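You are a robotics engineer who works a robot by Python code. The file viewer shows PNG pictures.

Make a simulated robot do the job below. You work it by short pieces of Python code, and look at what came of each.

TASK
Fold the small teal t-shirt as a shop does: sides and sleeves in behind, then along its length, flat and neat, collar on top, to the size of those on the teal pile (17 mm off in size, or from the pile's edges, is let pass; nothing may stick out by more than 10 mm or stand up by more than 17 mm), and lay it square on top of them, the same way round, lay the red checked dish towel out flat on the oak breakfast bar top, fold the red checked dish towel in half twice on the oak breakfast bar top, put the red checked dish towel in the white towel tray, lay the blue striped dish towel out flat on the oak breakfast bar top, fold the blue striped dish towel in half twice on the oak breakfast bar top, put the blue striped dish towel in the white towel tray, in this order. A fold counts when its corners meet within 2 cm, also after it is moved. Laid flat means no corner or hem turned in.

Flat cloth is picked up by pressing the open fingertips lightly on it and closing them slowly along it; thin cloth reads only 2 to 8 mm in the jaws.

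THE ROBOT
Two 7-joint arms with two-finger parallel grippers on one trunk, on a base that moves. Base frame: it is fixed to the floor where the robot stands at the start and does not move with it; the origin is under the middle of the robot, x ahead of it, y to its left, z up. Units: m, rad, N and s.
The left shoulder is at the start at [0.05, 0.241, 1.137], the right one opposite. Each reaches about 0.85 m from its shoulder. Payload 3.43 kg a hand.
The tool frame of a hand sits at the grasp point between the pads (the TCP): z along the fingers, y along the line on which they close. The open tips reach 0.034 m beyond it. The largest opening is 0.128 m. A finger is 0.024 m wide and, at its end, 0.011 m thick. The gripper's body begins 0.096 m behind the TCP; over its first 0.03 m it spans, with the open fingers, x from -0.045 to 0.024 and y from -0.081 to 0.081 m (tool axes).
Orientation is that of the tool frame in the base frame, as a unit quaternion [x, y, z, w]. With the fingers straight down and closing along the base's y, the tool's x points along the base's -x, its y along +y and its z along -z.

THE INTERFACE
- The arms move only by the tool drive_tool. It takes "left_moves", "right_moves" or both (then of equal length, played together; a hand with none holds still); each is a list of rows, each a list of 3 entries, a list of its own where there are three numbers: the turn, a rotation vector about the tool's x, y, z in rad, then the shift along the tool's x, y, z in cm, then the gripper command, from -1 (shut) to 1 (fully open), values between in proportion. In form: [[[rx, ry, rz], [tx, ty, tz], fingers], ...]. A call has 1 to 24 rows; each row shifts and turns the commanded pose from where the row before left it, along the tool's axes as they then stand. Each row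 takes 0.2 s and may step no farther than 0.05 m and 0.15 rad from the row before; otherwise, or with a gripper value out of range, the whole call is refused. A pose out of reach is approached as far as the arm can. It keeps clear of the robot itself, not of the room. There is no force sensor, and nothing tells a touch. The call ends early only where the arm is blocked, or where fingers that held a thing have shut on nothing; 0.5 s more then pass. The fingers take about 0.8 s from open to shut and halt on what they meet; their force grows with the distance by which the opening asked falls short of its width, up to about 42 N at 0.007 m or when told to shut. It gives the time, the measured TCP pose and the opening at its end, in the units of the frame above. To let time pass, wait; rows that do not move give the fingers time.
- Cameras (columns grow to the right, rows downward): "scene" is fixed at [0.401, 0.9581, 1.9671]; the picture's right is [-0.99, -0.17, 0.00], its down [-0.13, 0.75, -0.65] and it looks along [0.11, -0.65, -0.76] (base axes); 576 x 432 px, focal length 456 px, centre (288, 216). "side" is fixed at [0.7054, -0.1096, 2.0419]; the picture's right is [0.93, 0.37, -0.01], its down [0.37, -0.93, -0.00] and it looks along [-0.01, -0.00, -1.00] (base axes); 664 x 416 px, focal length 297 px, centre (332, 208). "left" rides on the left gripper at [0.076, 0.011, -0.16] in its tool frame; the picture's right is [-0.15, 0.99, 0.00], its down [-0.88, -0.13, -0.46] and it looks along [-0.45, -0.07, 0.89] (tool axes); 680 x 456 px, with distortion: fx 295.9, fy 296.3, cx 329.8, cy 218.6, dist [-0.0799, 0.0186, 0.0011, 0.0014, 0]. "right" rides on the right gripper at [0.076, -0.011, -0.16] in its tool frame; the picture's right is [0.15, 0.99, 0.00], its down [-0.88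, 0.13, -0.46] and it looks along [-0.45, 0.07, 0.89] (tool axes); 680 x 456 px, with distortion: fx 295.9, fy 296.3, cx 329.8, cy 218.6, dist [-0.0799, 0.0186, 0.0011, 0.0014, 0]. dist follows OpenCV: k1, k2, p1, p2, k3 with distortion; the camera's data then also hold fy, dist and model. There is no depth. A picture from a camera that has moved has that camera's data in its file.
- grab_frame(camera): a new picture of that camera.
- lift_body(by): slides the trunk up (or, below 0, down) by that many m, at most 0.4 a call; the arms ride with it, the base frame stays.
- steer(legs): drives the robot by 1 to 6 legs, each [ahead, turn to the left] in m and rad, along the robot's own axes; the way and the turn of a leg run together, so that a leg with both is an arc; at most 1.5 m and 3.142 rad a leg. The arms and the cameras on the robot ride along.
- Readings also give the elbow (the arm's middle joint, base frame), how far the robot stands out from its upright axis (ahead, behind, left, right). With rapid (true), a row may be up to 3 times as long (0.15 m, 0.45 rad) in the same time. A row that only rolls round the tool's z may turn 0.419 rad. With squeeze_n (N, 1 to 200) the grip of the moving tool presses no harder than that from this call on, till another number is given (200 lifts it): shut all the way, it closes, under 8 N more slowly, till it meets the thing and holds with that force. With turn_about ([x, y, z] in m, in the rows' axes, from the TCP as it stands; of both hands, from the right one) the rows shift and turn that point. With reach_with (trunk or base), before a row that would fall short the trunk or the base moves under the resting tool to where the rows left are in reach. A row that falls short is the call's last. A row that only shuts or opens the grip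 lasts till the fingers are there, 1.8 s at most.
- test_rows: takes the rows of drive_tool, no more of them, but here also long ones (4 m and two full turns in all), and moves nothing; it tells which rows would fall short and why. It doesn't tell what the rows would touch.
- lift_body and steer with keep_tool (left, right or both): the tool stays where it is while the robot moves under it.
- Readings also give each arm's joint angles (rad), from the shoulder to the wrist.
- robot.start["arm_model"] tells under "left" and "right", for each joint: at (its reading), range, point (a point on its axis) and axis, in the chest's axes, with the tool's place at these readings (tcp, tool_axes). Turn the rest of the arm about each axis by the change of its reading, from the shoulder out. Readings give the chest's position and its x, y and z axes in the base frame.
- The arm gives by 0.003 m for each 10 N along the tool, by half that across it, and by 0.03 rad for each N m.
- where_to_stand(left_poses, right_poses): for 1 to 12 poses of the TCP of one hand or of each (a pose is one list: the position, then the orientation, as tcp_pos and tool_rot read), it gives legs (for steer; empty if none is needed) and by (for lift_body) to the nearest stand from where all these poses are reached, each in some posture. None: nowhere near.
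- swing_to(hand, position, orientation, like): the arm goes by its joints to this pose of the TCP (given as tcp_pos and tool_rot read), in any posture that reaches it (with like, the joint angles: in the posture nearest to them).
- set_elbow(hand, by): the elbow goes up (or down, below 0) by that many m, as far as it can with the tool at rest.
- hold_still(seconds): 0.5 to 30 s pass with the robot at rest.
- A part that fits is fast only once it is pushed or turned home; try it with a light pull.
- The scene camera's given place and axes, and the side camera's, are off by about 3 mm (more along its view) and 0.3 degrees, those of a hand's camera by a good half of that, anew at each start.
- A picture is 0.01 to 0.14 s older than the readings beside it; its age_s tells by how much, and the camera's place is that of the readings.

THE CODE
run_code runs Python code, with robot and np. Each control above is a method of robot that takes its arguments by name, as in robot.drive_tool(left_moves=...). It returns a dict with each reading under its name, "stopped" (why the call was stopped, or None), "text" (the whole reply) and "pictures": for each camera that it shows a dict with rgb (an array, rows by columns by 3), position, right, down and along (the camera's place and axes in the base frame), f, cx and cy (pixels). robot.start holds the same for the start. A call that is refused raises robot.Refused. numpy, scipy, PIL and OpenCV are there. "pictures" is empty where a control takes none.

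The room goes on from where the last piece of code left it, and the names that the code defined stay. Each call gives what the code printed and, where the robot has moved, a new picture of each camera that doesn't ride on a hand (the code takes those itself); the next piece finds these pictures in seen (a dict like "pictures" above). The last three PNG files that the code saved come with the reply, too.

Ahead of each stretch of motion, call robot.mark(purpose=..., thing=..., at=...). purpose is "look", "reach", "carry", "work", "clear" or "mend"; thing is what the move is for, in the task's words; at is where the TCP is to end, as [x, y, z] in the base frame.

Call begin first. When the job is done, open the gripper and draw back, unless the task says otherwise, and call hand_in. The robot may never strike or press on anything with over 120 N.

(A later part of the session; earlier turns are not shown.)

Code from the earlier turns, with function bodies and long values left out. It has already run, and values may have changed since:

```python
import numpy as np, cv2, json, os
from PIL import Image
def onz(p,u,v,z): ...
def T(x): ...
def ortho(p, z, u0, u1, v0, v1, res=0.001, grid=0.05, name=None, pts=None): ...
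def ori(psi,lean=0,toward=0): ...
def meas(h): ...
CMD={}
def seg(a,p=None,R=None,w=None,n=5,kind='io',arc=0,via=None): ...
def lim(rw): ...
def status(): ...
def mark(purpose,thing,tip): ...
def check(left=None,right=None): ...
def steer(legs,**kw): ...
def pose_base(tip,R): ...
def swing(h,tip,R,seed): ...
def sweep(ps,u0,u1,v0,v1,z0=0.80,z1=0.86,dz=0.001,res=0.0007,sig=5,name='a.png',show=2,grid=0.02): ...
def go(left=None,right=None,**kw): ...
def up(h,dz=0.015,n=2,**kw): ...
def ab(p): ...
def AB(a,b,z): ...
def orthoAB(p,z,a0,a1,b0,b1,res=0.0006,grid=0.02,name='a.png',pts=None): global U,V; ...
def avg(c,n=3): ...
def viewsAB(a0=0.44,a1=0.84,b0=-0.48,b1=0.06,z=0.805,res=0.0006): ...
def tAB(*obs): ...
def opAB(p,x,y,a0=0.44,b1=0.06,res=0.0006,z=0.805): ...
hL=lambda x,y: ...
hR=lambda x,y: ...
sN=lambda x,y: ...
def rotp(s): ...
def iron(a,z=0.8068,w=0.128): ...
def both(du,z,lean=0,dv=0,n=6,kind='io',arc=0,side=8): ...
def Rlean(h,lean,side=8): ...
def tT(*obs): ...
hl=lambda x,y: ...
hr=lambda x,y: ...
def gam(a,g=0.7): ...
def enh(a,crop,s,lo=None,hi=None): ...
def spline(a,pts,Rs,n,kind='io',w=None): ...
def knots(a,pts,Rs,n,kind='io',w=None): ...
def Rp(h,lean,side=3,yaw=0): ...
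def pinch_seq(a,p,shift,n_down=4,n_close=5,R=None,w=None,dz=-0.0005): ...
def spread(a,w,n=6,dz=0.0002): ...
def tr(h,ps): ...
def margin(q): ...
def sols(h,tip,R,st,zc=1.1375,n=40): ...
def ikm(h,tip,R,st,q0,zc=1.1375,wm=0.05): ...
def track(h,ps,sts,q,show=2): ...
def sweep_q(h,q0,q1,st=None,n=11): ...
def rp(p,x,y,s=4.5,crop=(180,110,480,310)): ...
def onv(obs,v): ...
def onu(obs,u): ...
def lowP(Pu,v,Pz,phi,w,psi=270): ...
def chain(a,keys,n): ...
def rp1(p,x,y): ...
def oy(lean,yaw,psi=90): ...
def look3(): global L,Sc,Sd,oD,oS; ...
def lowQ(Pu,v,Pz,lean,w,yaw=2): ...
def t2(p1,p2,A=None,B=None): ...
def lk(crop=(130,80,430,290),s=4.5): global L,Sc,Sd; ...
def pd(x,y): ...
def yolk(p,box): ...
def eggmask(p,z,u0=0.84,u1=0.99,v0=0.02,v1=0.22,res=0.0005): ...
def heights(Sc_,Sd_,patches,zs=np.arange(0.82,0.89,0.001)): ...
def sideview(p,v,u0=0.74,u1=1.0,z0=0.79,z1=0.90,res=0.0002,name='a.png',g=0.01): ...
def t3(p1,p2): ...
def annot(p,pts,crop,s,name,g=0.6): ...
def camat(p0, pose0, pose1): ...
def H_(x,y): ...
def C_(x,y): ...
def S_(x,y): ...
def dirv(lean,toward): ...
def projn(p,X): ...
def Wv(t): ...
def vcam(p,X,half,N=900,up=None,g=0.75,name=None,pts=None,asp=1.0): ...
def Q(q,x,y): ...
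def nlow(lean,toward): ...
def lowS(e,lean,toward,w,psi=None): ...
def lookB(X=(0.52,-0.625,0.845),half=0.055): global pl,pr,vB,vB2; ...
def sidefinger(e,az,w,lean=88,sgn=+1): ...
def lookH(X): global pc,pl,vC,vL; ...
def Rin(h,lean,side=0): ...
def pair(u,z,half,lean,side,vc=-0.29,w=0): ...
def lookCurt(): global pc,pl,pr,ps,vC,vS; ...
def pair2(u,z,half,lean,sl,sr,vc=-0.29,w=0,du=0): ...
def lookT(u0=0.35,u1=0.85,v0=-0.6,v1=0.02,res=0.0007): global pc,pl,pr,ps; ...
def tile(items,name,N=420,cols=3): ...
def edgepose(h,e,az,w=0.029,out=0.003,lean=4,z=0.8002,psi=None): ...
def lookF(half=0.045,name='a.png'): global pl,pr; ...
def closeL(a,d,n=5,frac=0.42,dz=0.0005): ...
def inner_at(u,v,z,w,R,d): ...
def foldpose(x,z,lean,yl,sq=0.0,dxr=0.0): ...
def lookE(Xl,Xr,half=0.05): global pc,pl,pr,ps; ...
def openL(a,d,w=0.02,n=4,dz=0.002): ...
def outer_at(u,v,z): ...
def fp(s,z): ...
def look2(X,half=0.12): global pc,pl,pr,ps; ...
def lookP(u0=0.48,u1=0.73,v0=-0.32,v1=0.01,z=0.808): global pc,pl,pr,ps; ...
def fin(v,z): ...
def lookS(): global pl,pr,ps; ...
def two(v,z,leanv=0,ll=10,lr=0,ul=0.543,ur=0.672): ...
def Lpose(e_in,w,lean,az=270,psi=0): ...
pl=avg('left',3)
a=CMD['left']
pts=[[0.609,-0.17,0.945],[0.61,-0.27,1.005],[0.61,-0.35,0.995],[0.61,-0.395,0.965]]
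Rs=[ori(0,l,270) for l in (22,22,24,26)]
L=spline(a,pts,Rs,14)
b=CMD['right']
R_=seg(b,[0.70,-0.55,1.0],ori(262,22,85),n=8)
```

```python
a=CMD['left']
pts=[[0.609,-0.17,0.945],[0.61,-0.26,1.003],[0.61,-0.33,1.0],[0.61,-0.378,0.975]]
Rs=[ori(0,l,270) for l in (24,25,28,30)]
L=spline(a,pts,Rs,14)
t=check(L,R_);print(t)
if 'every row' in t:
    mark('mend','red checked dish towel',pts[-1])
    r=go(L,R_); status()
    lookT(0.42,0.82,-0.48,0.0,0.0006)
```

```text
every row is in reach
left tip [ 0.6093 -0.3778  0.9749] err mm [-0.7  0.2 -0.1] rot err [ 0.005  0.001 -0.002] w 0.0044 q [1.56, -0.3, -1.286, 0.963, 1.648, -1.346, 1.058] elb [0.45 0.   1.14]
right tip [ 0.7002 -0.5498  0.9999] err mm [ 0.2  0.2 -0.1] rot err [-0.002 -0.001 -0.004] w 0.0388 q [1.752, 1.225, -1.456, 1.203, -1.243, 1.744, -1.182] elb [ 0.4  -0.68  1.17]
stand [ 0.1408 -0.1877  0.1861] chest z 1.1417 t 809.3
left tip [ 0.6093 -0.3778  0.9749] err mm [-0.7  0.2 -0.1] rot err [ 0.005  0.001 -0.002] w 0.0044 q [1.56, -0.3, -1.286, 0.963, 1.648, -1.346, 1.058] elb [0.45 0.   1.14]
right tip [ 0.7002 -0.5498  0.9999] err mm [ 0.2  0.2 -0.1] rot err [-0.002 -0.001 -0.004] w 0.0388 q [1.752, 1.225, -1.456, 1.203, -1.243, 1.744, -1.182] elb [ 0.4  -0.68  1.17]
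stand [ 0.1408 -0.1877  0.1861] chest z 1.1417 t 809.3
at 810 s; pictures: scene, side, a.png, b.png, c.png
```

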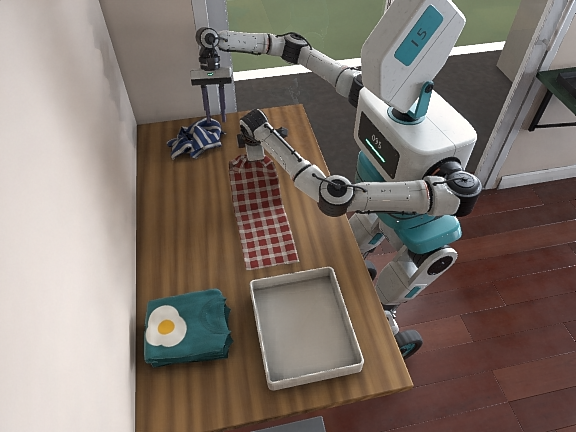

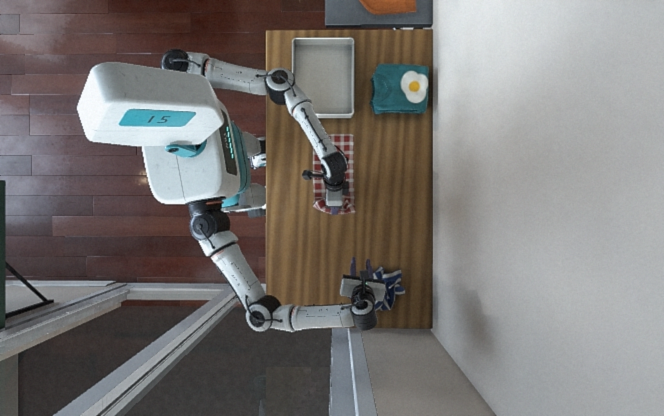

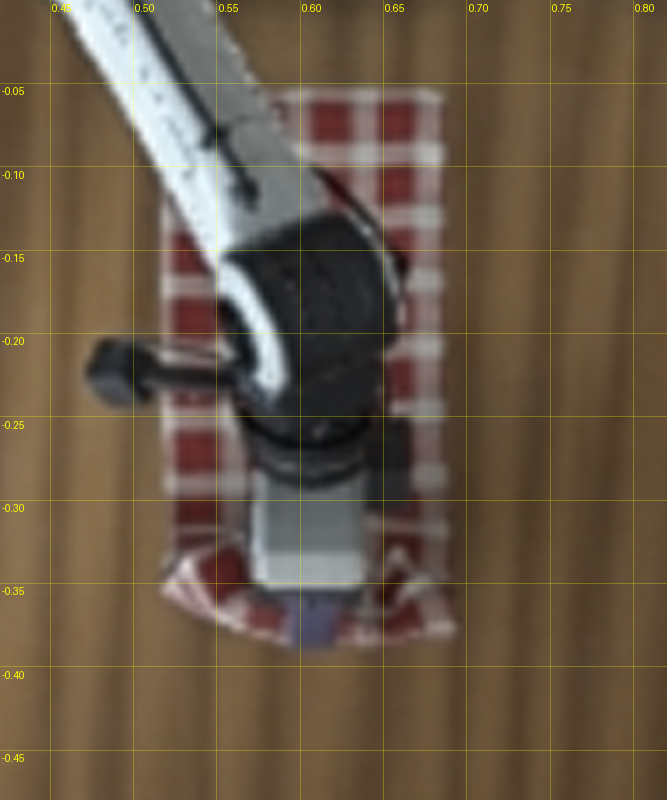

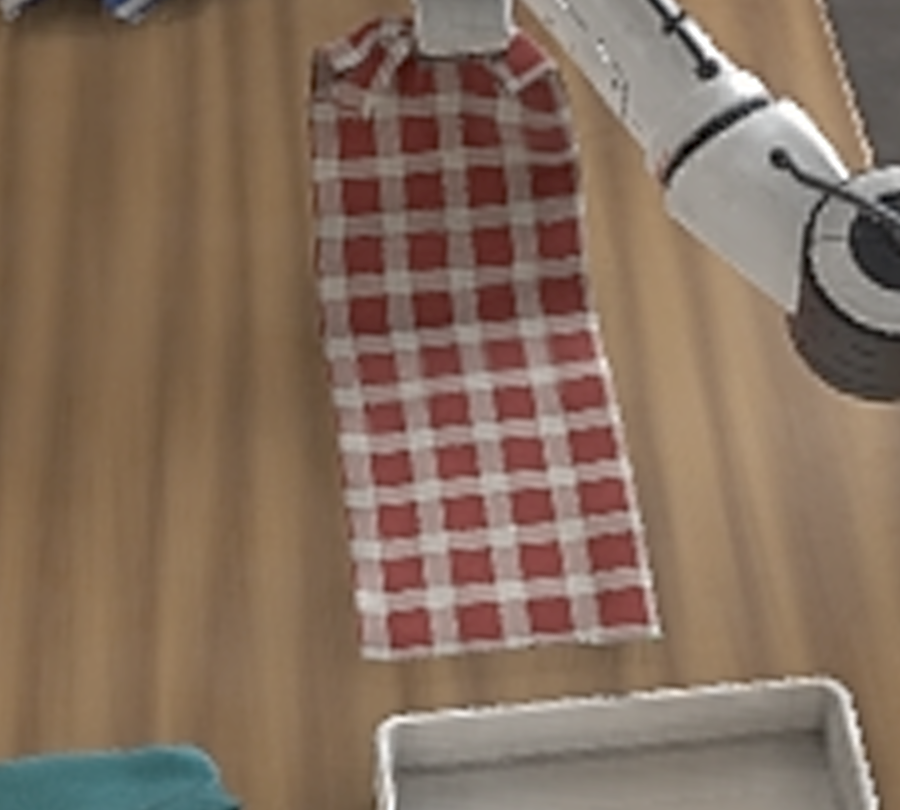

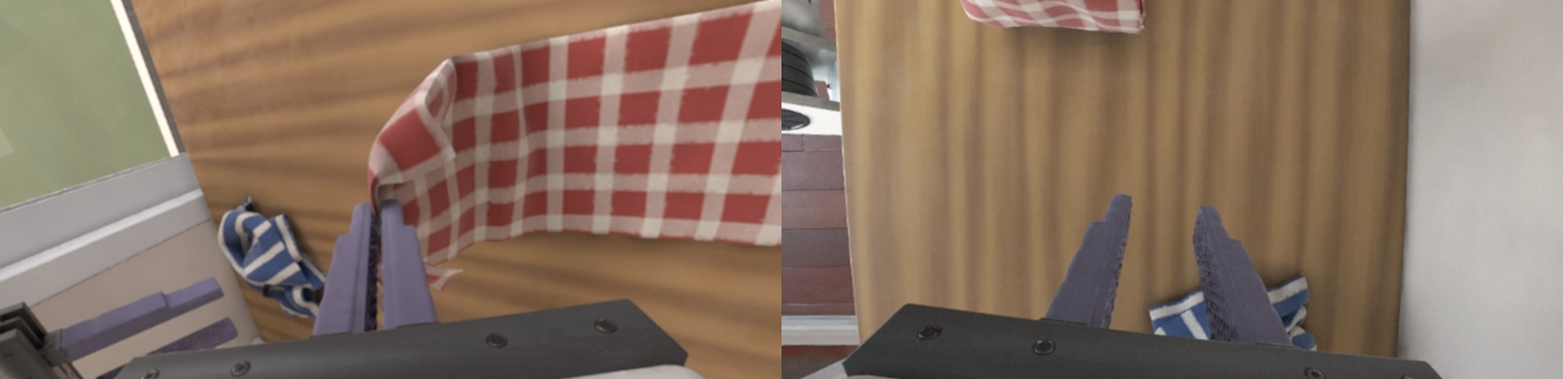

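```python
mark('work','red checked dish towel',[0.607,-0.115,0.835])
a=CMD['left']
pts=[[0.61,-0.365,0.94],[0.609,-0.31,0.925],[0.608,-0.23,0.90],[0.607,-0.16,0.865],[0.607,-0.115,0.838]]
Rs=[ori(0,l,270) for l in (28,26,24,22,20)]
L=spline(a,pts,Rs,16)
t=check(L);print(t)
if 'every row' in t:
    r=go(L); status()
    lookT(0.42,0.82,-0.42,0.06,0.0006)
```

```text
every row is in reach
left tip [ 0.6061 -0.114   0.8375] err mm [-0.9  1.  -0.5] rot err [-0.002  0.004 -0.002] w 0.0046 q [1.337, 0.379, -1.401, 1.501, 1.569, -1.361, 0.897] elb [0.41 0.2  1.08]
right tip [ 0.7004 -0.5499  1.0002] err mm [0.4 0.1 0.2] rot err [-0.002 -0.004 -0.006] w 0.0388 q [1.754, 1.225, -1.456, 1.201, -1.243, 1.747, -1.182] elb [ 0.4  -0.68  1.17]
stand [ 0.1408 -0.1876  0.1861] chest z 1.1411 t 813.3
left tip [ 0.6061 -0.114   0.8375] err mm [-0.9  1.  -0.5] rot err [-0.002  0.004 -0.002] w 0.0046 q [1.337, 0.379, -1.401, 1.501, 1.569, -1.361, 0.897] elb [0.41 0.2  1.08]
right tip [ 0.7004 -0.5499  1.0002] err mm [0.4 0.1 0.2] rot err [-0.002 -0.004 -0.006] w 0.0388 q [1.754, 1.225, -1.456, 1.201, -1.243, 1.747, -1.182] elb [ 0.4  -0.68  1.17]
stand [ 0.1408 -0.1876  0.1861] chest z 1.1411 t 813.3
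at 814 s; pictures: scene, side, a.png, b.png, c.png
```

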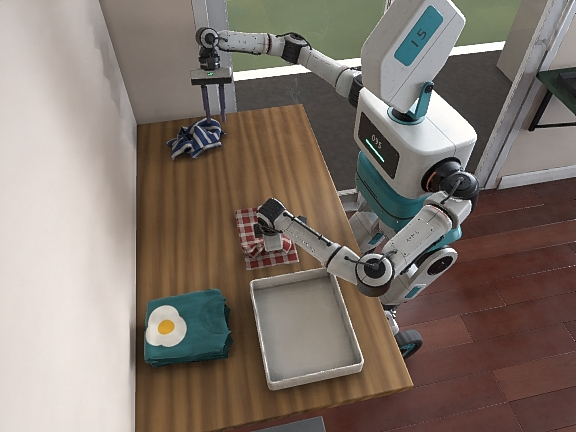

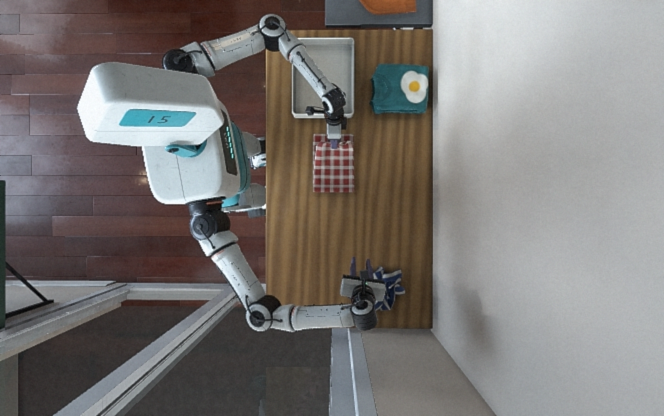

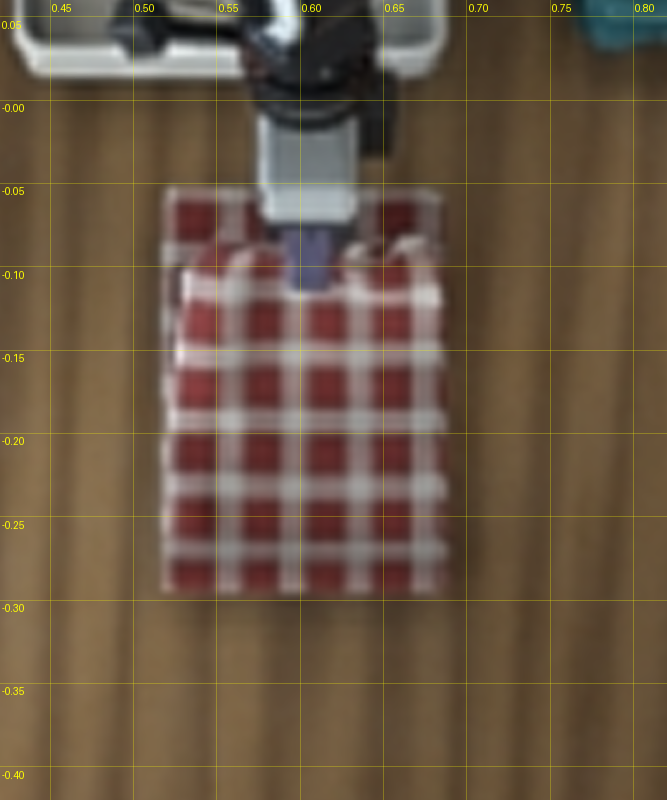

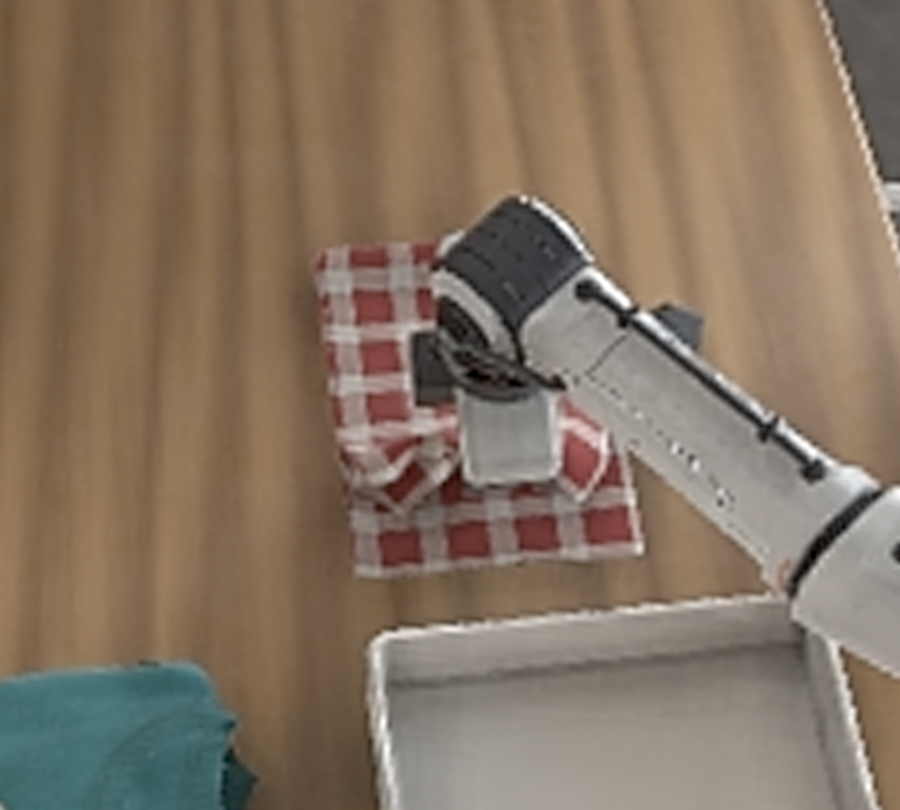

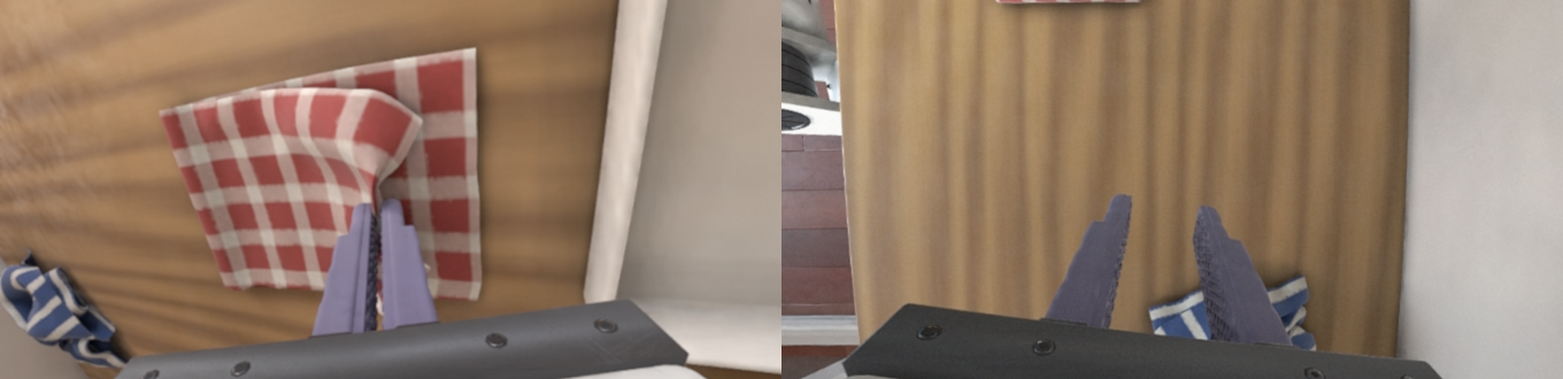

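```python
mark('work','red checked dish towel',[0.606,-0.092,0.816])
a=CMD['left']
L=knots(a,[[0.606,-0.097,0.833],[0.606,-0.093,0.816]],[ori(0,18,270),ori(0,18,270)],7)
r=go(L); status()
lookT(0.42,0.82,-0.42,0.06,0.0006)
vcam(pl,[0.6,-0.08,0.81],0.1,900,name='c.png',up=[-1,0,0])
```

```text
left tip [ 0.6055 -0.0923  0.8161] err mm [-0.5  0.7  0.1] rot err [ 0.002  0.003 -0.001] w 0.0046 q [1.314, 0.407, -1.422, 1.503, 1.536, -1.36, 0.871] elb [0.4  0.21 1.07]
right tip [ 0.7003 -0.5498  1.0003] err mm [0.3 0.2 0.3] rot err [-0.001 -0.003 -0.004] w 0.0388 q [1.754, 1.225, -1.456, 1.201, -1.243, 1.747, -1.182] elb [ 0.4  -0.68  1.17]
stand [ 0.1408 -0.1876  0.1861] chest z 1.1411 t 815.4
left tip [ 0.6055 -0.0923  0.8161] err mm [-0.5  0.7  0.1] rot err [ 0.002  0.003 -0.001] w 0.0046 q [1.314, 0.407, -1.422, 1.503, 1.536, -1.36, 0.871] elb [0.4  0.21 1.07]
right tip [ 0.7003 -0.5498  1.0003] err mm [0.3 0.2 0.3] rot err [-0.001 -0.003 -0.004] w 0.0388 q [1.754, 1.225, -1.456, 1.201, -1.243, 1.747, -1.182] elb [ 0.4  -0.68  1.17]
stand [ 0.1408 -0.1876  0.1861] chest z 1.1411 t 815.4
at 815 s; pictures: scene, side, a.png, b.png, c.png
```

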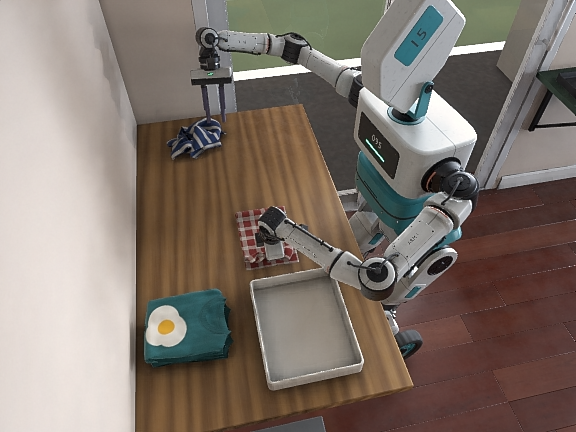

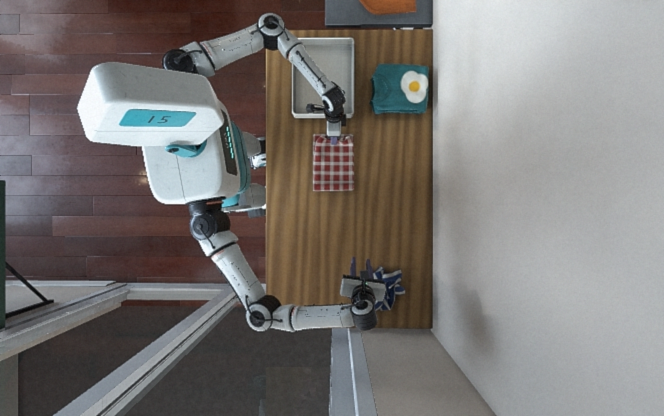

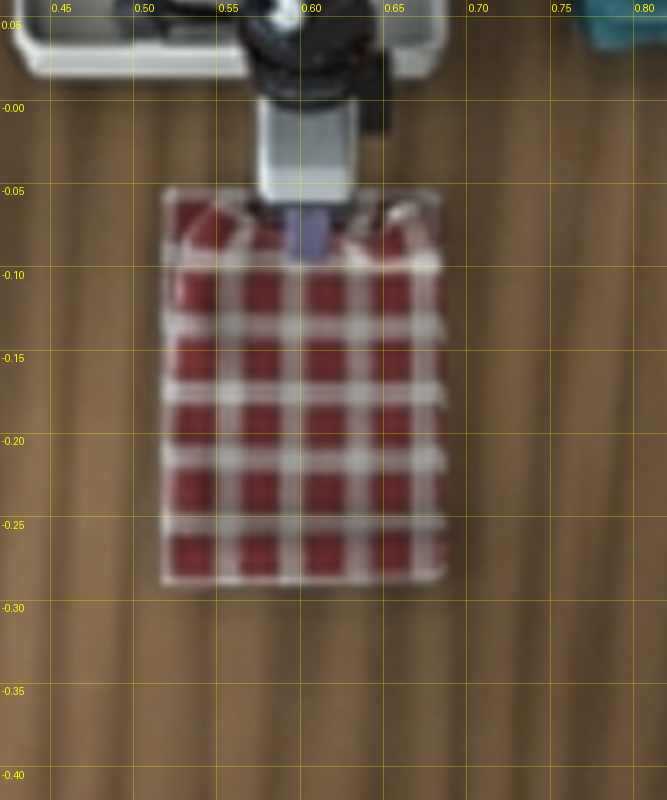

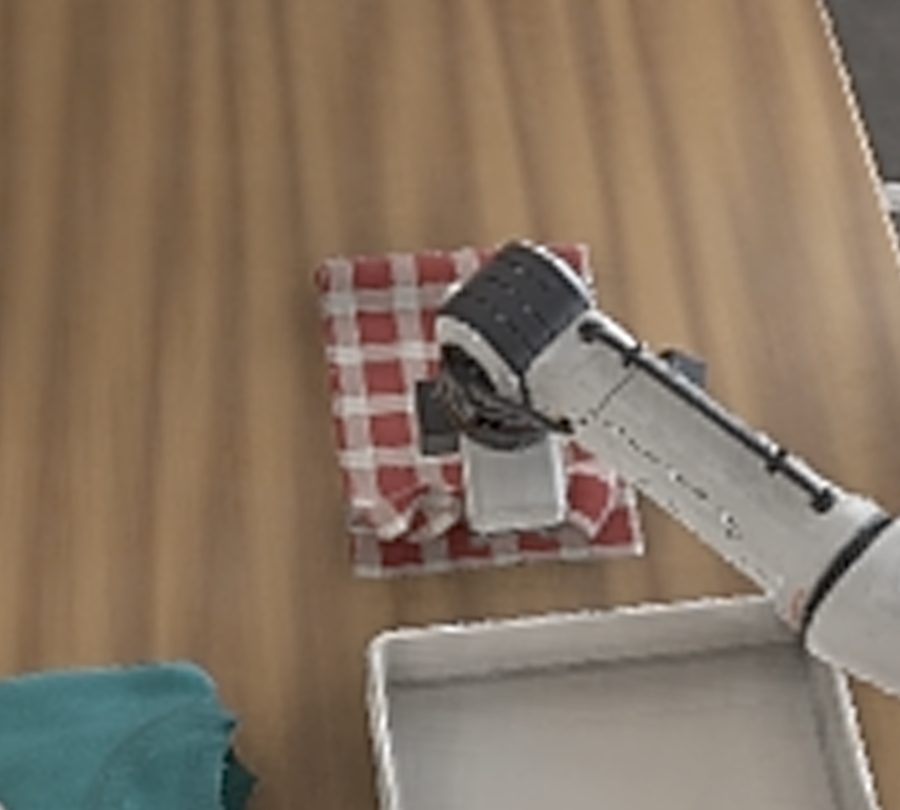

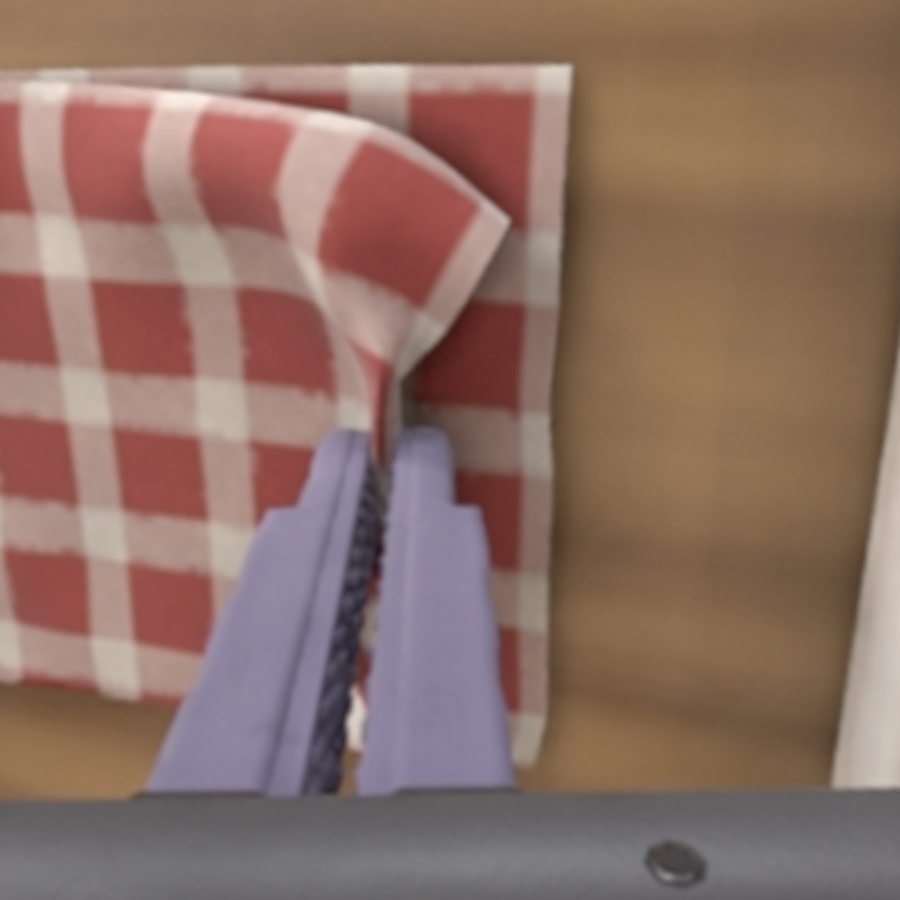

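```python
mark('clear','red checked dish towel',[0.606,-0.05,0.90])
a=CMD['left']
L=seg(a,[0.606,-0.075,0.819],ori(0,18,270),0.04,n=5,kind='l')
L+=spline(L[-1],[[0.606,-0.06,0.835],[0.606,-0.05,0.89]],[ori(0,14,270),ori(0,6,270)],6)
r=go(L); status()
lookT(0.42,0.82,-0.42,0.06,0.0006)
vcam(pl,[0.6,-0.1,0.805],0.13,900,name='c.png',up=[-1,0,0])
```

```text
left tip [ 0.6055 -0.0493  0.8908] err mm [-0.5  0.7  0.8] rot err [ 0.001 -0.     0.002] w 0.0395 q [1.517, 0.389, -1.435, 1.522, 1.574, -1.599, 0.948] elb [0.41 0.21 1.13]
right tip [ 0.7004 -0.5497  1.0003] err mm [0.4 0.3 0.3] rot err [-0.001 -0.003 -0.004] w 0.0388 q [1.756, 1.223, -1.456, 1.199, -1.243, 1.749, -1.182] elb [ 0.4  -0.68  1.16]
stand [ 0.1408 -0.1876  0.1861] chest z 1.1403 t 818.1
left tip [ 0.6055 -0.0493  0.8908] err mm [-0.5  0.7  0.8] rot err [ 0.001 -0.     0.002] w 0.0395 q [1.517, 0.389, -1.435, 1.522, 1.574, -1.599, 0.948] elb [0.41 0.21 1.13]
right tip [ 0.7004 -0.5497  1.0003] err mm [0.4 0.3 0.3] rot err [-0.001 -0.003 -0.004] w 0.0388 q [1.756, 1.223, -1.456, 1.199, -1.243, 1.749, -1.182] elb [ 0.4  -0.68  1.16]
stand [ 0.1408 -0.1876  0.1861] chest z 1.1403 t 818.1
at 818 s; pictures: scene, side, a.png, b.png, c.png
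```

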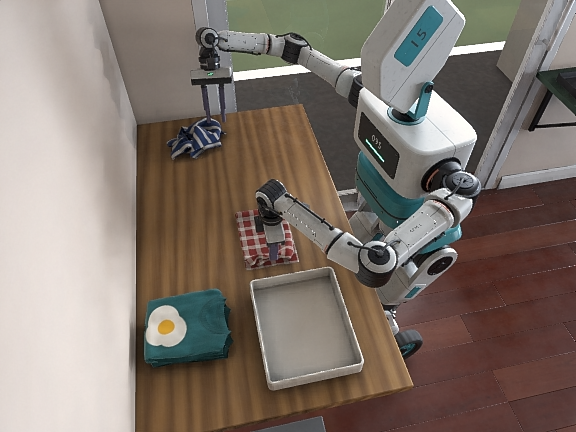

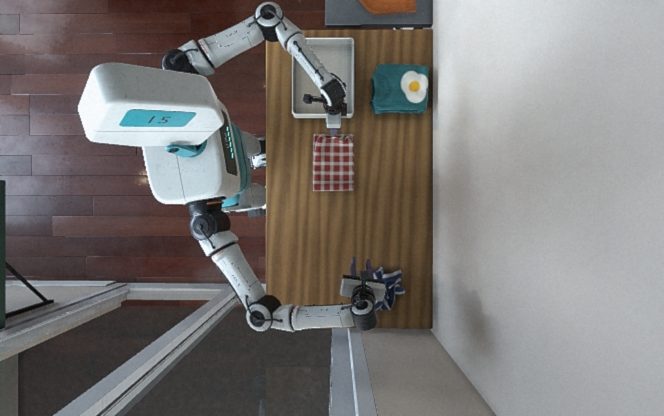

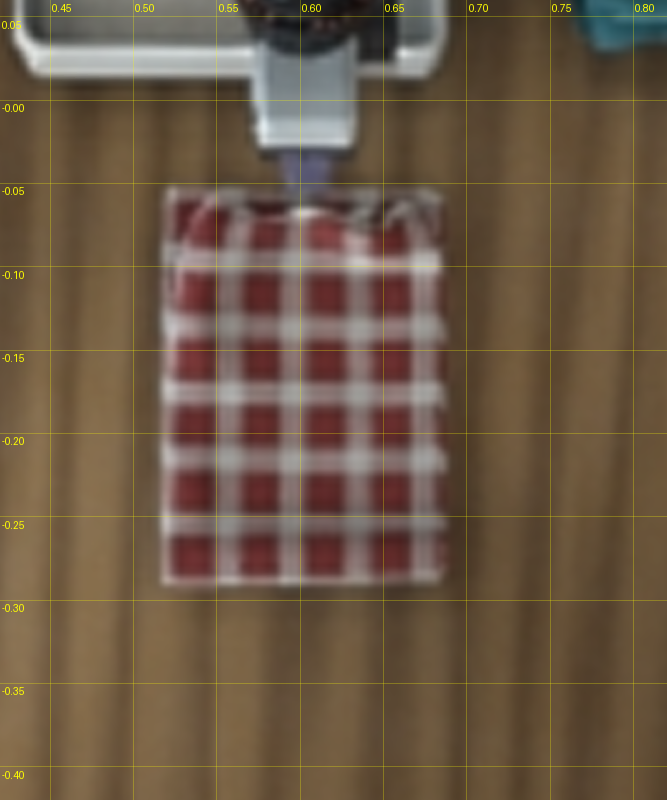

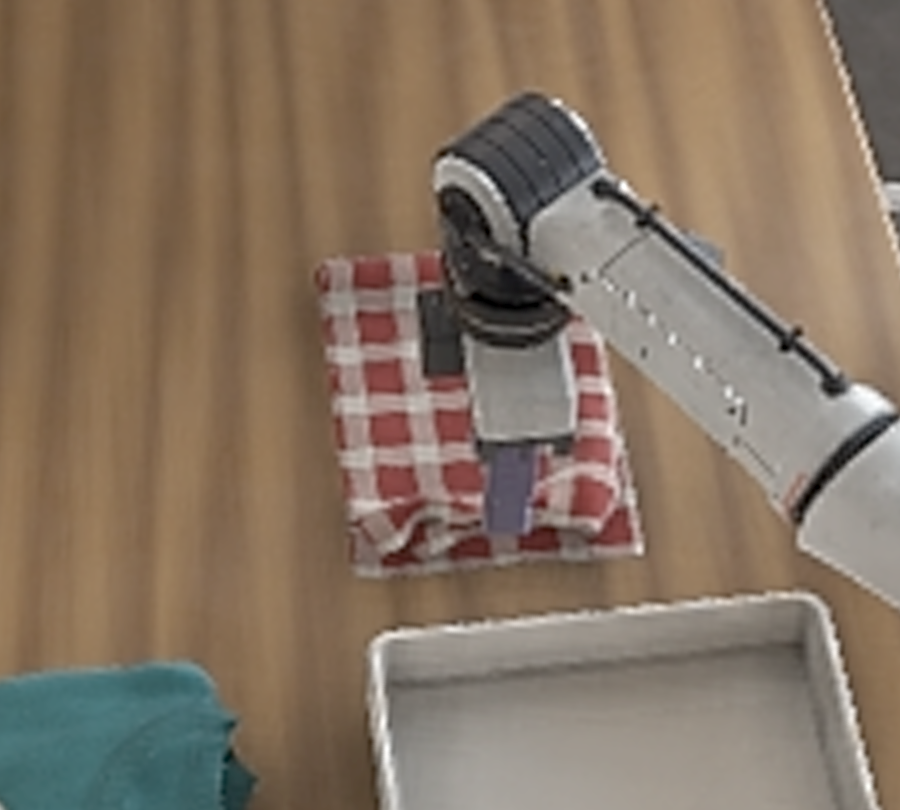

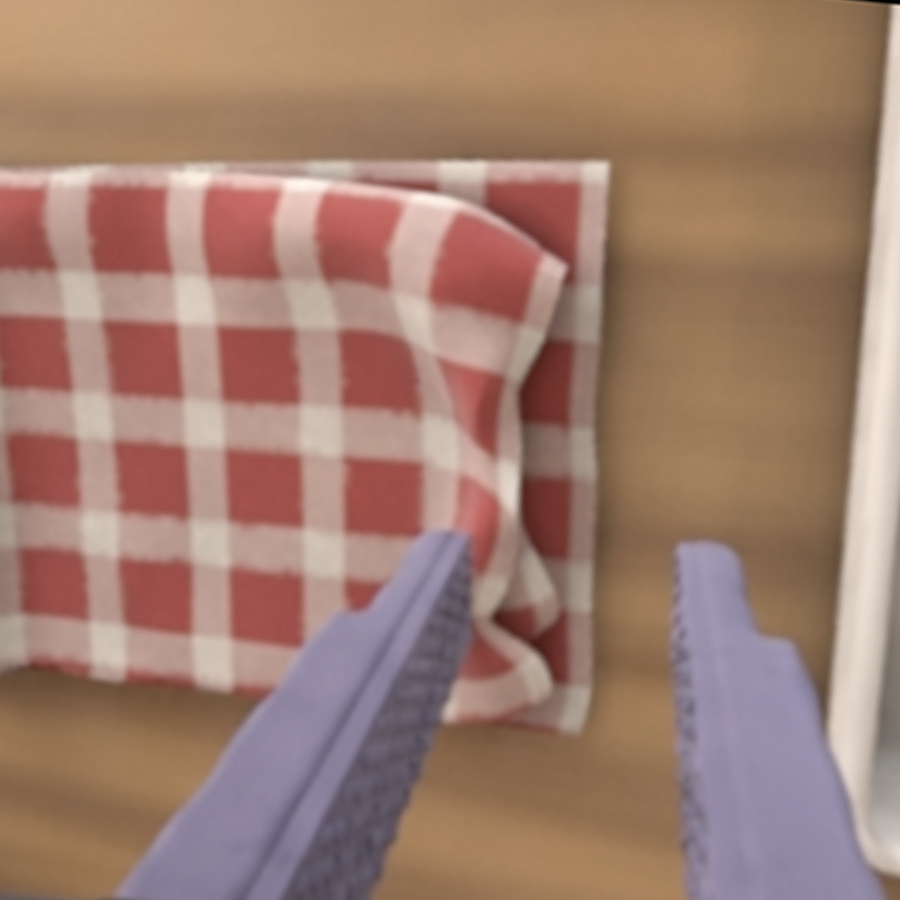

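```python
pl=avg('left',6); pc=avg('scene',10); ps=avg('side',10)
vL=vcam(pl,[0.6,-0.075,0.81],0.1,1000,name='a.png',up=[0,-1,0],asp=0.55)
vC=vcam(pc,[0.6,-0.075,0.81],0.11,1000,name='b.png',g=0.7,asp=0.5)
vS=vcam(ps,[0.6,-0.075,0.81],0.11,1000,name='c.png',g=0.6,asp=0.5,up=[0,-1,0])
```

```text
at 818 s; pictures: a.png, b.png, c.png
```

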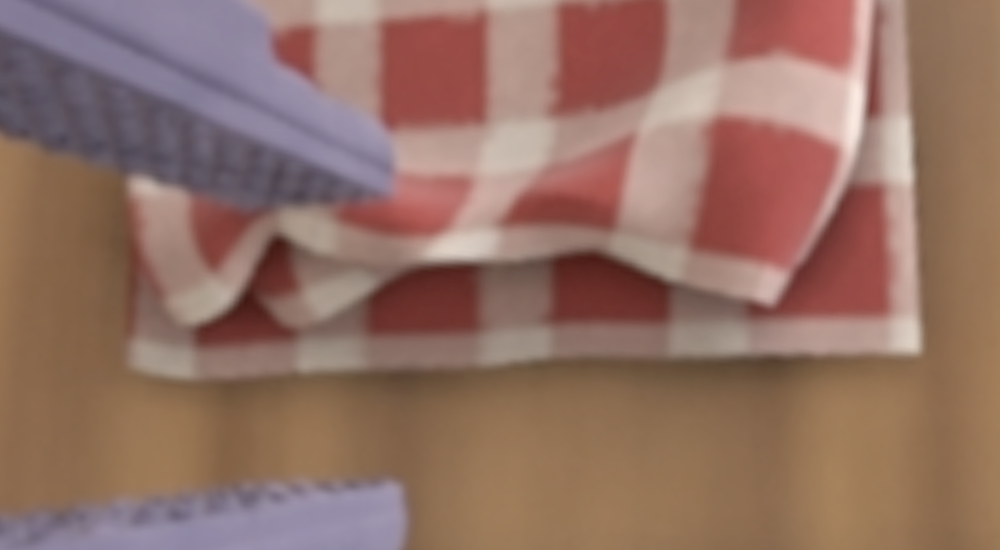

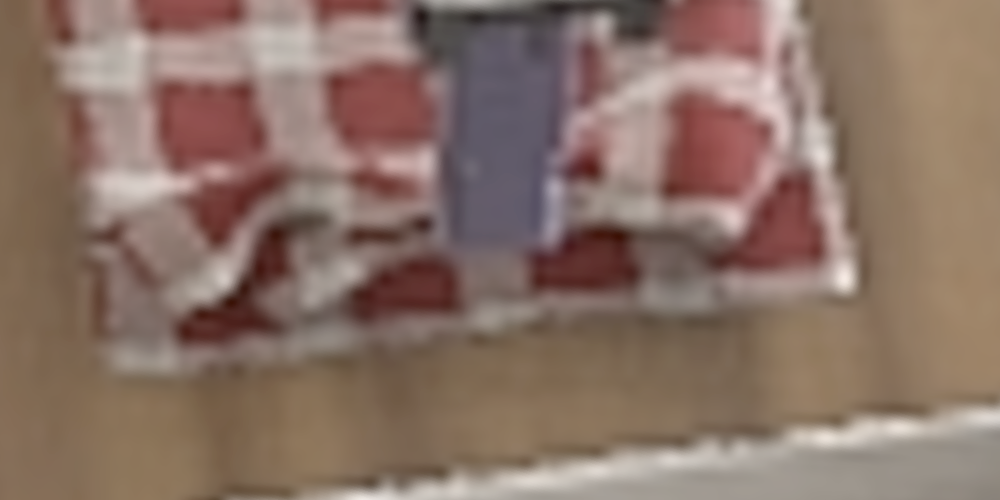

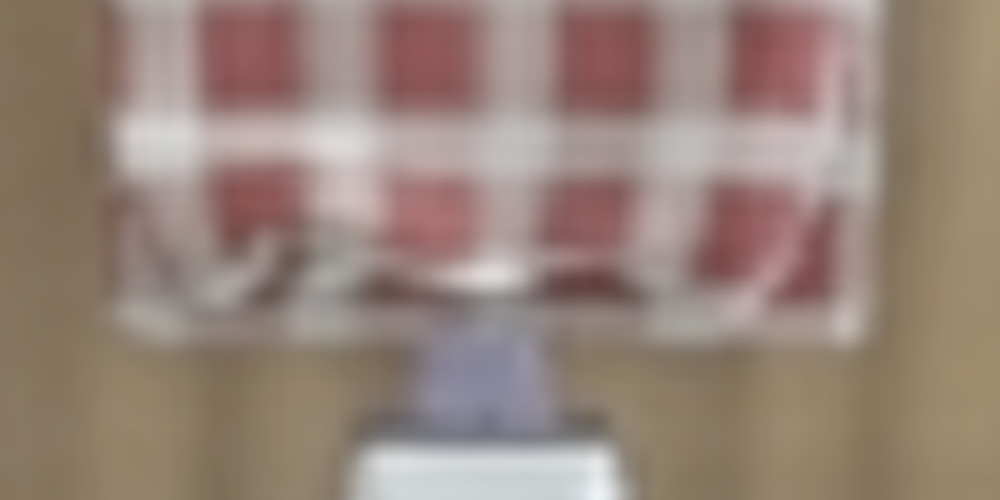

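```python
for nm,a_,b_ in [('near corner',(775,303),(738,232)),('stripe1 crease',(846,140),(778,118)),('stripe1 top',(780,60),(730,65)),('p4 far corner',(175,320),(172,300)),('p3 far',(290,326),(305,308)),('arch',(285,222),(300,205)),('hem stripe2',(640,255),(610,210)),('low near',(921,353),(853,290)),('low far',(130,366),(108,368)),('stripe1 far edge',(130,185),(92,195))]:
    print(nm,tT(Q(vL,*a_),Q(vC,*b_)))
```

```text
near corner (array([ 0.5471, -0.0663,  0.8165]), [0.0015, 0.0015])
stripe1 crease (array([ 0.5327, -0.0971,  0.8145]), [0.0012, 0.0012])
stripe1 top (array([ 0.5425, -0.1123,  0.8171]), [0.0005, 0.0005])
p4 far corner (array([ 0.6719, -0.0701,  0.8114]), [0.002, 0.002])
p3 far (array([ 0.6446, -0.0664,  0.8101]), [0.0001, 0.0001])
arch (array([ 0.6424, -0.0862,  0.8204]), [0.0003, 0.0003])
hem stripe2 (array([ 0.573 , -0.078 ,  0.8136]), [0.0021, 0.0021])
low near (array([ 0.5217, -0.0582,  0.8005]), [0.002, 0.002])
low far (array([ 0.6876, -0.0622,  0.8005]), [0.0018, 0.0018])
stripe1 far edge (array([ 0.6855, -0.1016,  0.8094]), [0.0026, 0.0026])
at 818 s; pictures: none, as the robot has not moved
```

```python
def epi(qa,pts,qb,name,zs=np.arange(0.80,0.8351,0.005),g=0.75):
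    o=np.ascontiguousarray(gam(qb['rgb'],g)).astype(np.uint8)
    cols=[(0,255,0),(0,255,255),(255,255,0),(0,0,255),(255,0,255),(0,0,0)]
    for k,(x,y) in enumerate(pts):
        for z in zs:
            X=onz(qa,x,y,z)
            xx,yy=projn(qb,Wv(X))
            cv2.circle(o,(int(xx),int(yy)),3,cols[k%6],-1)
            if abs(z*100-round(z*100))<1e-6: cv2.putText(o,'%d'%round(z*1000-800),(int(xx)+4,int(yy)),0,0.4,cols[k%6],1)
    Image.fromarray(o).save(name)
print(onz(vC,425,215,0.82))
epi(vC,[(425,218),(425,240),(350,225),(370,275),(575,212)],vL,'a.png')
```

```text
[0.6011 0.156  0.82  ]
at 818 s; pictures: a.png
```

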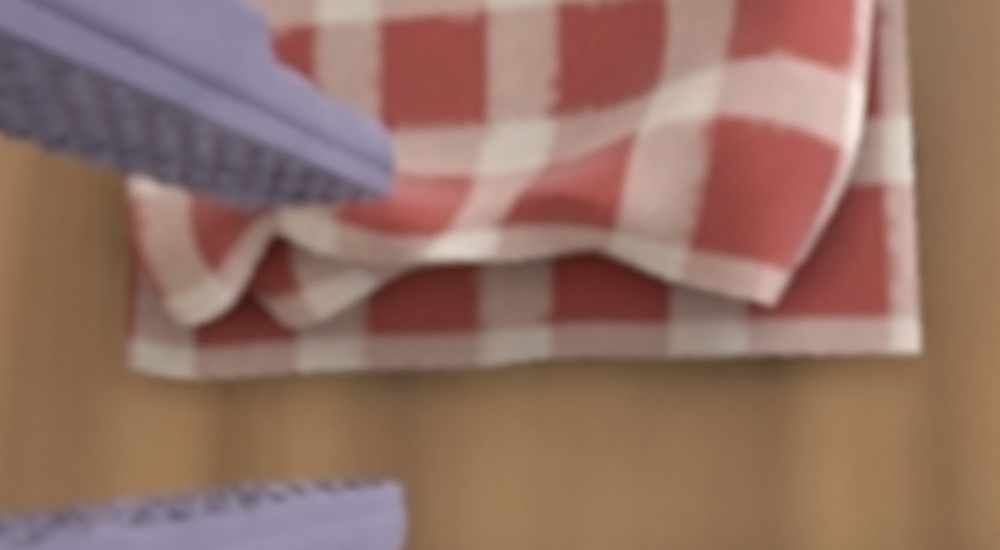

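```python
def epi(qa,pts,qb,name,zs=np.arange(0.80,0.8351,0.005),g=0.75):
    o=np.ascontiguousarray(gam(qb['rgb'],g)).astype(np.uint8)
    cols=[(0,255,0),(0,255,255),(255,255,0),(0,0,255),(255,0,255),(0,0,0)]
    for k,(x,y) in enumerate(pts):
        for z in zs:
            X=onz(qa,x,y,z)
            xx,yy=projn(qb,X)
            cv2.circle(o,(int(xx),int(yy)),3,cols[k%6],-1)
            if abs(z*100-round(z*100))<1e-6: cv2.putText(o,'%d'%round(z*1000-800),(int(xx)+4,int(yy)),0,0.4,cols[k%6],1)
    Image.fromarray(o).save(name)
pp=[(425,218),(425,240),(350,225),(370,275),(575,212)]
epi(vC,pp,vL,'a.png')
for p_ in pp: print([T(onz(vC,*p_,z)).round(4) for z in (0.81,0.82)])
```

```text
[array([ 0.615 , -0.0862,  0.81  ]), array([ 0.616, -0.079,  0.82 ])]
[array([ 0.6159, -0.0803,  0.81  ]), array([ 0.6169, -0.0732,  0.82  ])]
[array([ 0.6316, -0.0869,  0.81  ]), array([ 0.6325, -0.0798,  0.82  ])]
[array([ 0.6292, -0.0728,  0.81  ]), array([ 0.6301, -0.0658,  0.82  ])]
[array([ 0.582 , -0.0826,  0.81  ]), array([ 0.5833, -0.0755,  0.82  ])]
at 818 s; pictures: a.png
```

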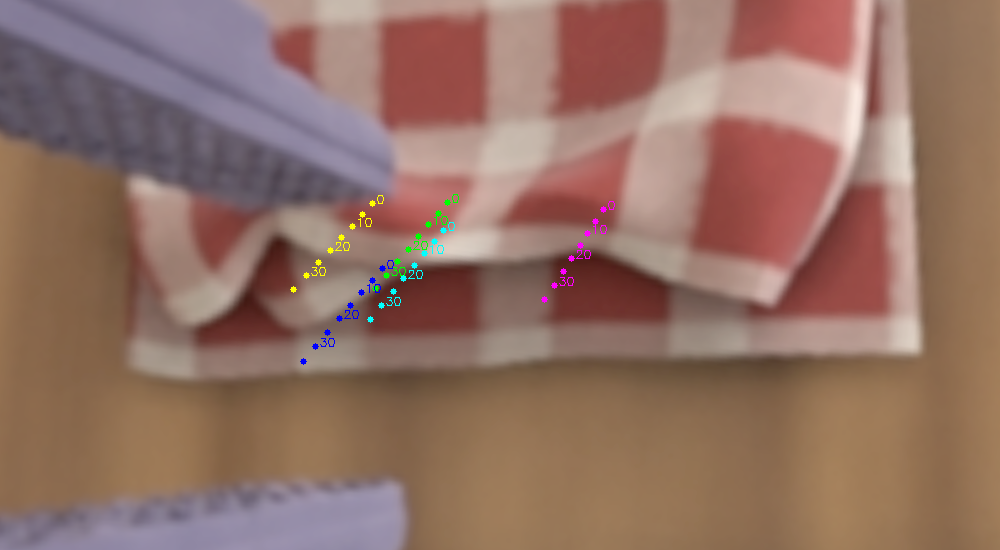

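```python
mark('mend','red checked dish towel',[0.617,-0.082,0.809])
a=CMD['left']
L=spline(a,[[0.616,-0.078,0.845],[0.617,-0.082,0.809]],[ori(0,8,270)]*2,8)
L+=seg(L[-1],w=0.0,n=5,kind='l')+[None]
L[-1]=L[-2]
r=go(L); status()
if meas('left')[2]>0.002:
    L=seg(CMD['left'],[0.617,-0.098,0.862],ori(0,4,270),0.0,n=6)
    r=go(L); status()
def lookW(X=[0.61,-0.08,0.825]):
    global pl,pc,ps,vL,vC,vS
    pl=avg('left',6); pc=avg('scene',10); ps=avg('side',8)
    vL=vcam(pl,X,0.11,1000,name='a.png',up=[0,-1,0],asp=0.6)
    vC=vcam(pc,X,0.11,1000,name='b.png',g=0.7,asp=0.6)
    ortho(ps,0.804,0.45,0.78,-0.34,0.02,res=0.0006,name='c.png')
lookW()
```

```text
left tip [ 0.6166 -0.0817  0.8098] err mm [-0.4  0.3  0.8] rot err [-0.004  0.003  0.   ] w 0.0034 q [1.386, 0.305, -1.508, 1.417, 1.485, -1.44, 0.918] elb [0.42 0.18 1.09]
right tip [ 0.7003 -0.5498  1.0003] err mm [0.3 0.2 0.3] rot err [-0.001 -0.003 -0.004] w 0.0388 q [1.754, 1.223, -1.456, 1.199, -1.243, 1.747, -1.182] elb [ 0.4  -0.68  1.16]
stand [ 0.1408 -0.1876  0.1861] chest z 1.1404 t 827.3
left tip [ 0.6166 -0.0817  0.8098] err mm [-0.4  0.3  0.8] rot err [-0.004  0.003  0.   ] w 0.0034 q [1.386, 0.305, -1.508, 1.417, 1.485, -1.44, 0.918] elb [0.42 0.18 1.09]
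right tip [ 0.7003 -0.5498  1.0003] err mm [0.3 0.2 0.3] rot err [-0.001 -0.003 -0.004] w 0.0388 q [1.754, 1.223, -1.456, 1.199, -1.243, 1.747, -1.182] elb [ 0.4  -0.68  1.16]
stand [ 0.1408 -0.1876  0.1861] chest z 1.1404 t 827.3
Traceback (most recent call last):
  File "code319", line 7, in <module>
    if meas('left')[2]>0.002:
       ~~~~~~~~~~~~^^^
IndexError: tuple index out of range
at 827 s; pictures: scene, side
```

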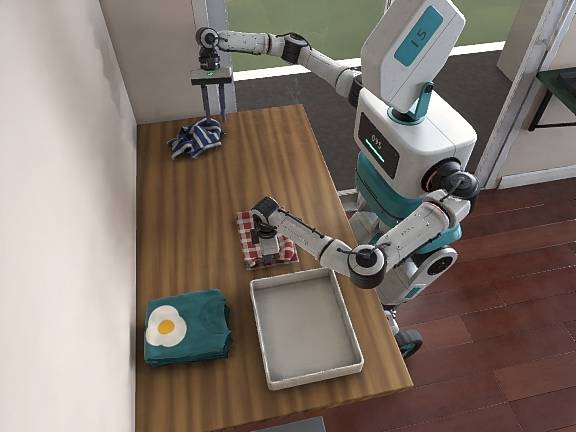

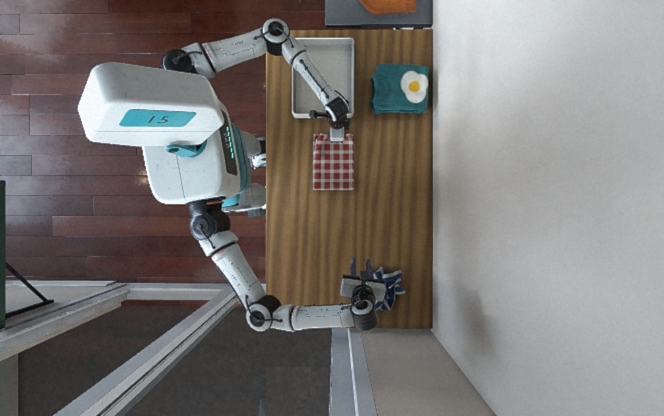

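```python
L=seg(CMD['left'],[0.617,-0.098,0.862],ori(0,4,270),0.0,n=6)
r=go(L); status()
def lookW(X=[0.61,-0.08,0.825]):
    global pl,pc,ps,vL,vC,vS
    pl=avg('left',6); pc=avg('scene',10); ps=avg('side',8)
    vL=vcam(pl,X,0.11,1000,name='a.png',up=[0,-1,0],asp=0.6)
    vC=vcam(pc,X,0.11,1000,name='b.png',g=0.7,asp=0.6)
    ortho(ps,0.804,0.45,0.78,-0.34,0.02,res=0.0006,name='c.png')
lookW([0.61,-0.08,0.84])
```

```text
left tip [ 0.6164 -0.0978  0.8626] err mm [-0.6  0.2  0.6] rot err [-0.003  0.004 -0.   ] w 0.0034 q [1.485, 0.222, -1.477, 1.395, 1.518, -1.571, 0.984] elb [0.43 0.16 1.12]
right tip [ 0.7003 -0.5498  1.0003] err mm [0.3 0.2 0.3] rot err [-0.001 -0.003 -0.004] w 0.0388 q [1.754, 1.223, -1.456, 1.199, -1.243, 1.749, -1.182] elb [ 0.4  -0.68  1.16]
stand [ 0.1408 -0.1876  0.1861] chest z 1.1404 t 829.0
left tip [ 0.6164 -0.0978  0.8626] err mm [-0.6  0.2  0.6] rot err [-0.003  0.004 -0.   ] w 0.0034 q [1.485, 0.222, -1.477, 1.395, 1.518, -1.571, 0.984] elb [0.43 0.16 1.12]
right tip [ 0.7003 -0.5498  1.0003] err mm [0.3 0.2 0.3] rot err [-0.001 -0.003 -0.004] w 0.0388 q [1.754, 1.223, -1.456, 1.199, -1.243, 1.749, -1.182] elb [ 0.4  -0.68  1.16]
stand [ 0.1408 -0.1876  0.1861] chest z 1.1404 t 829.0
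at 829 s; pictures: scene, side, a.png, b.png, c.png
```

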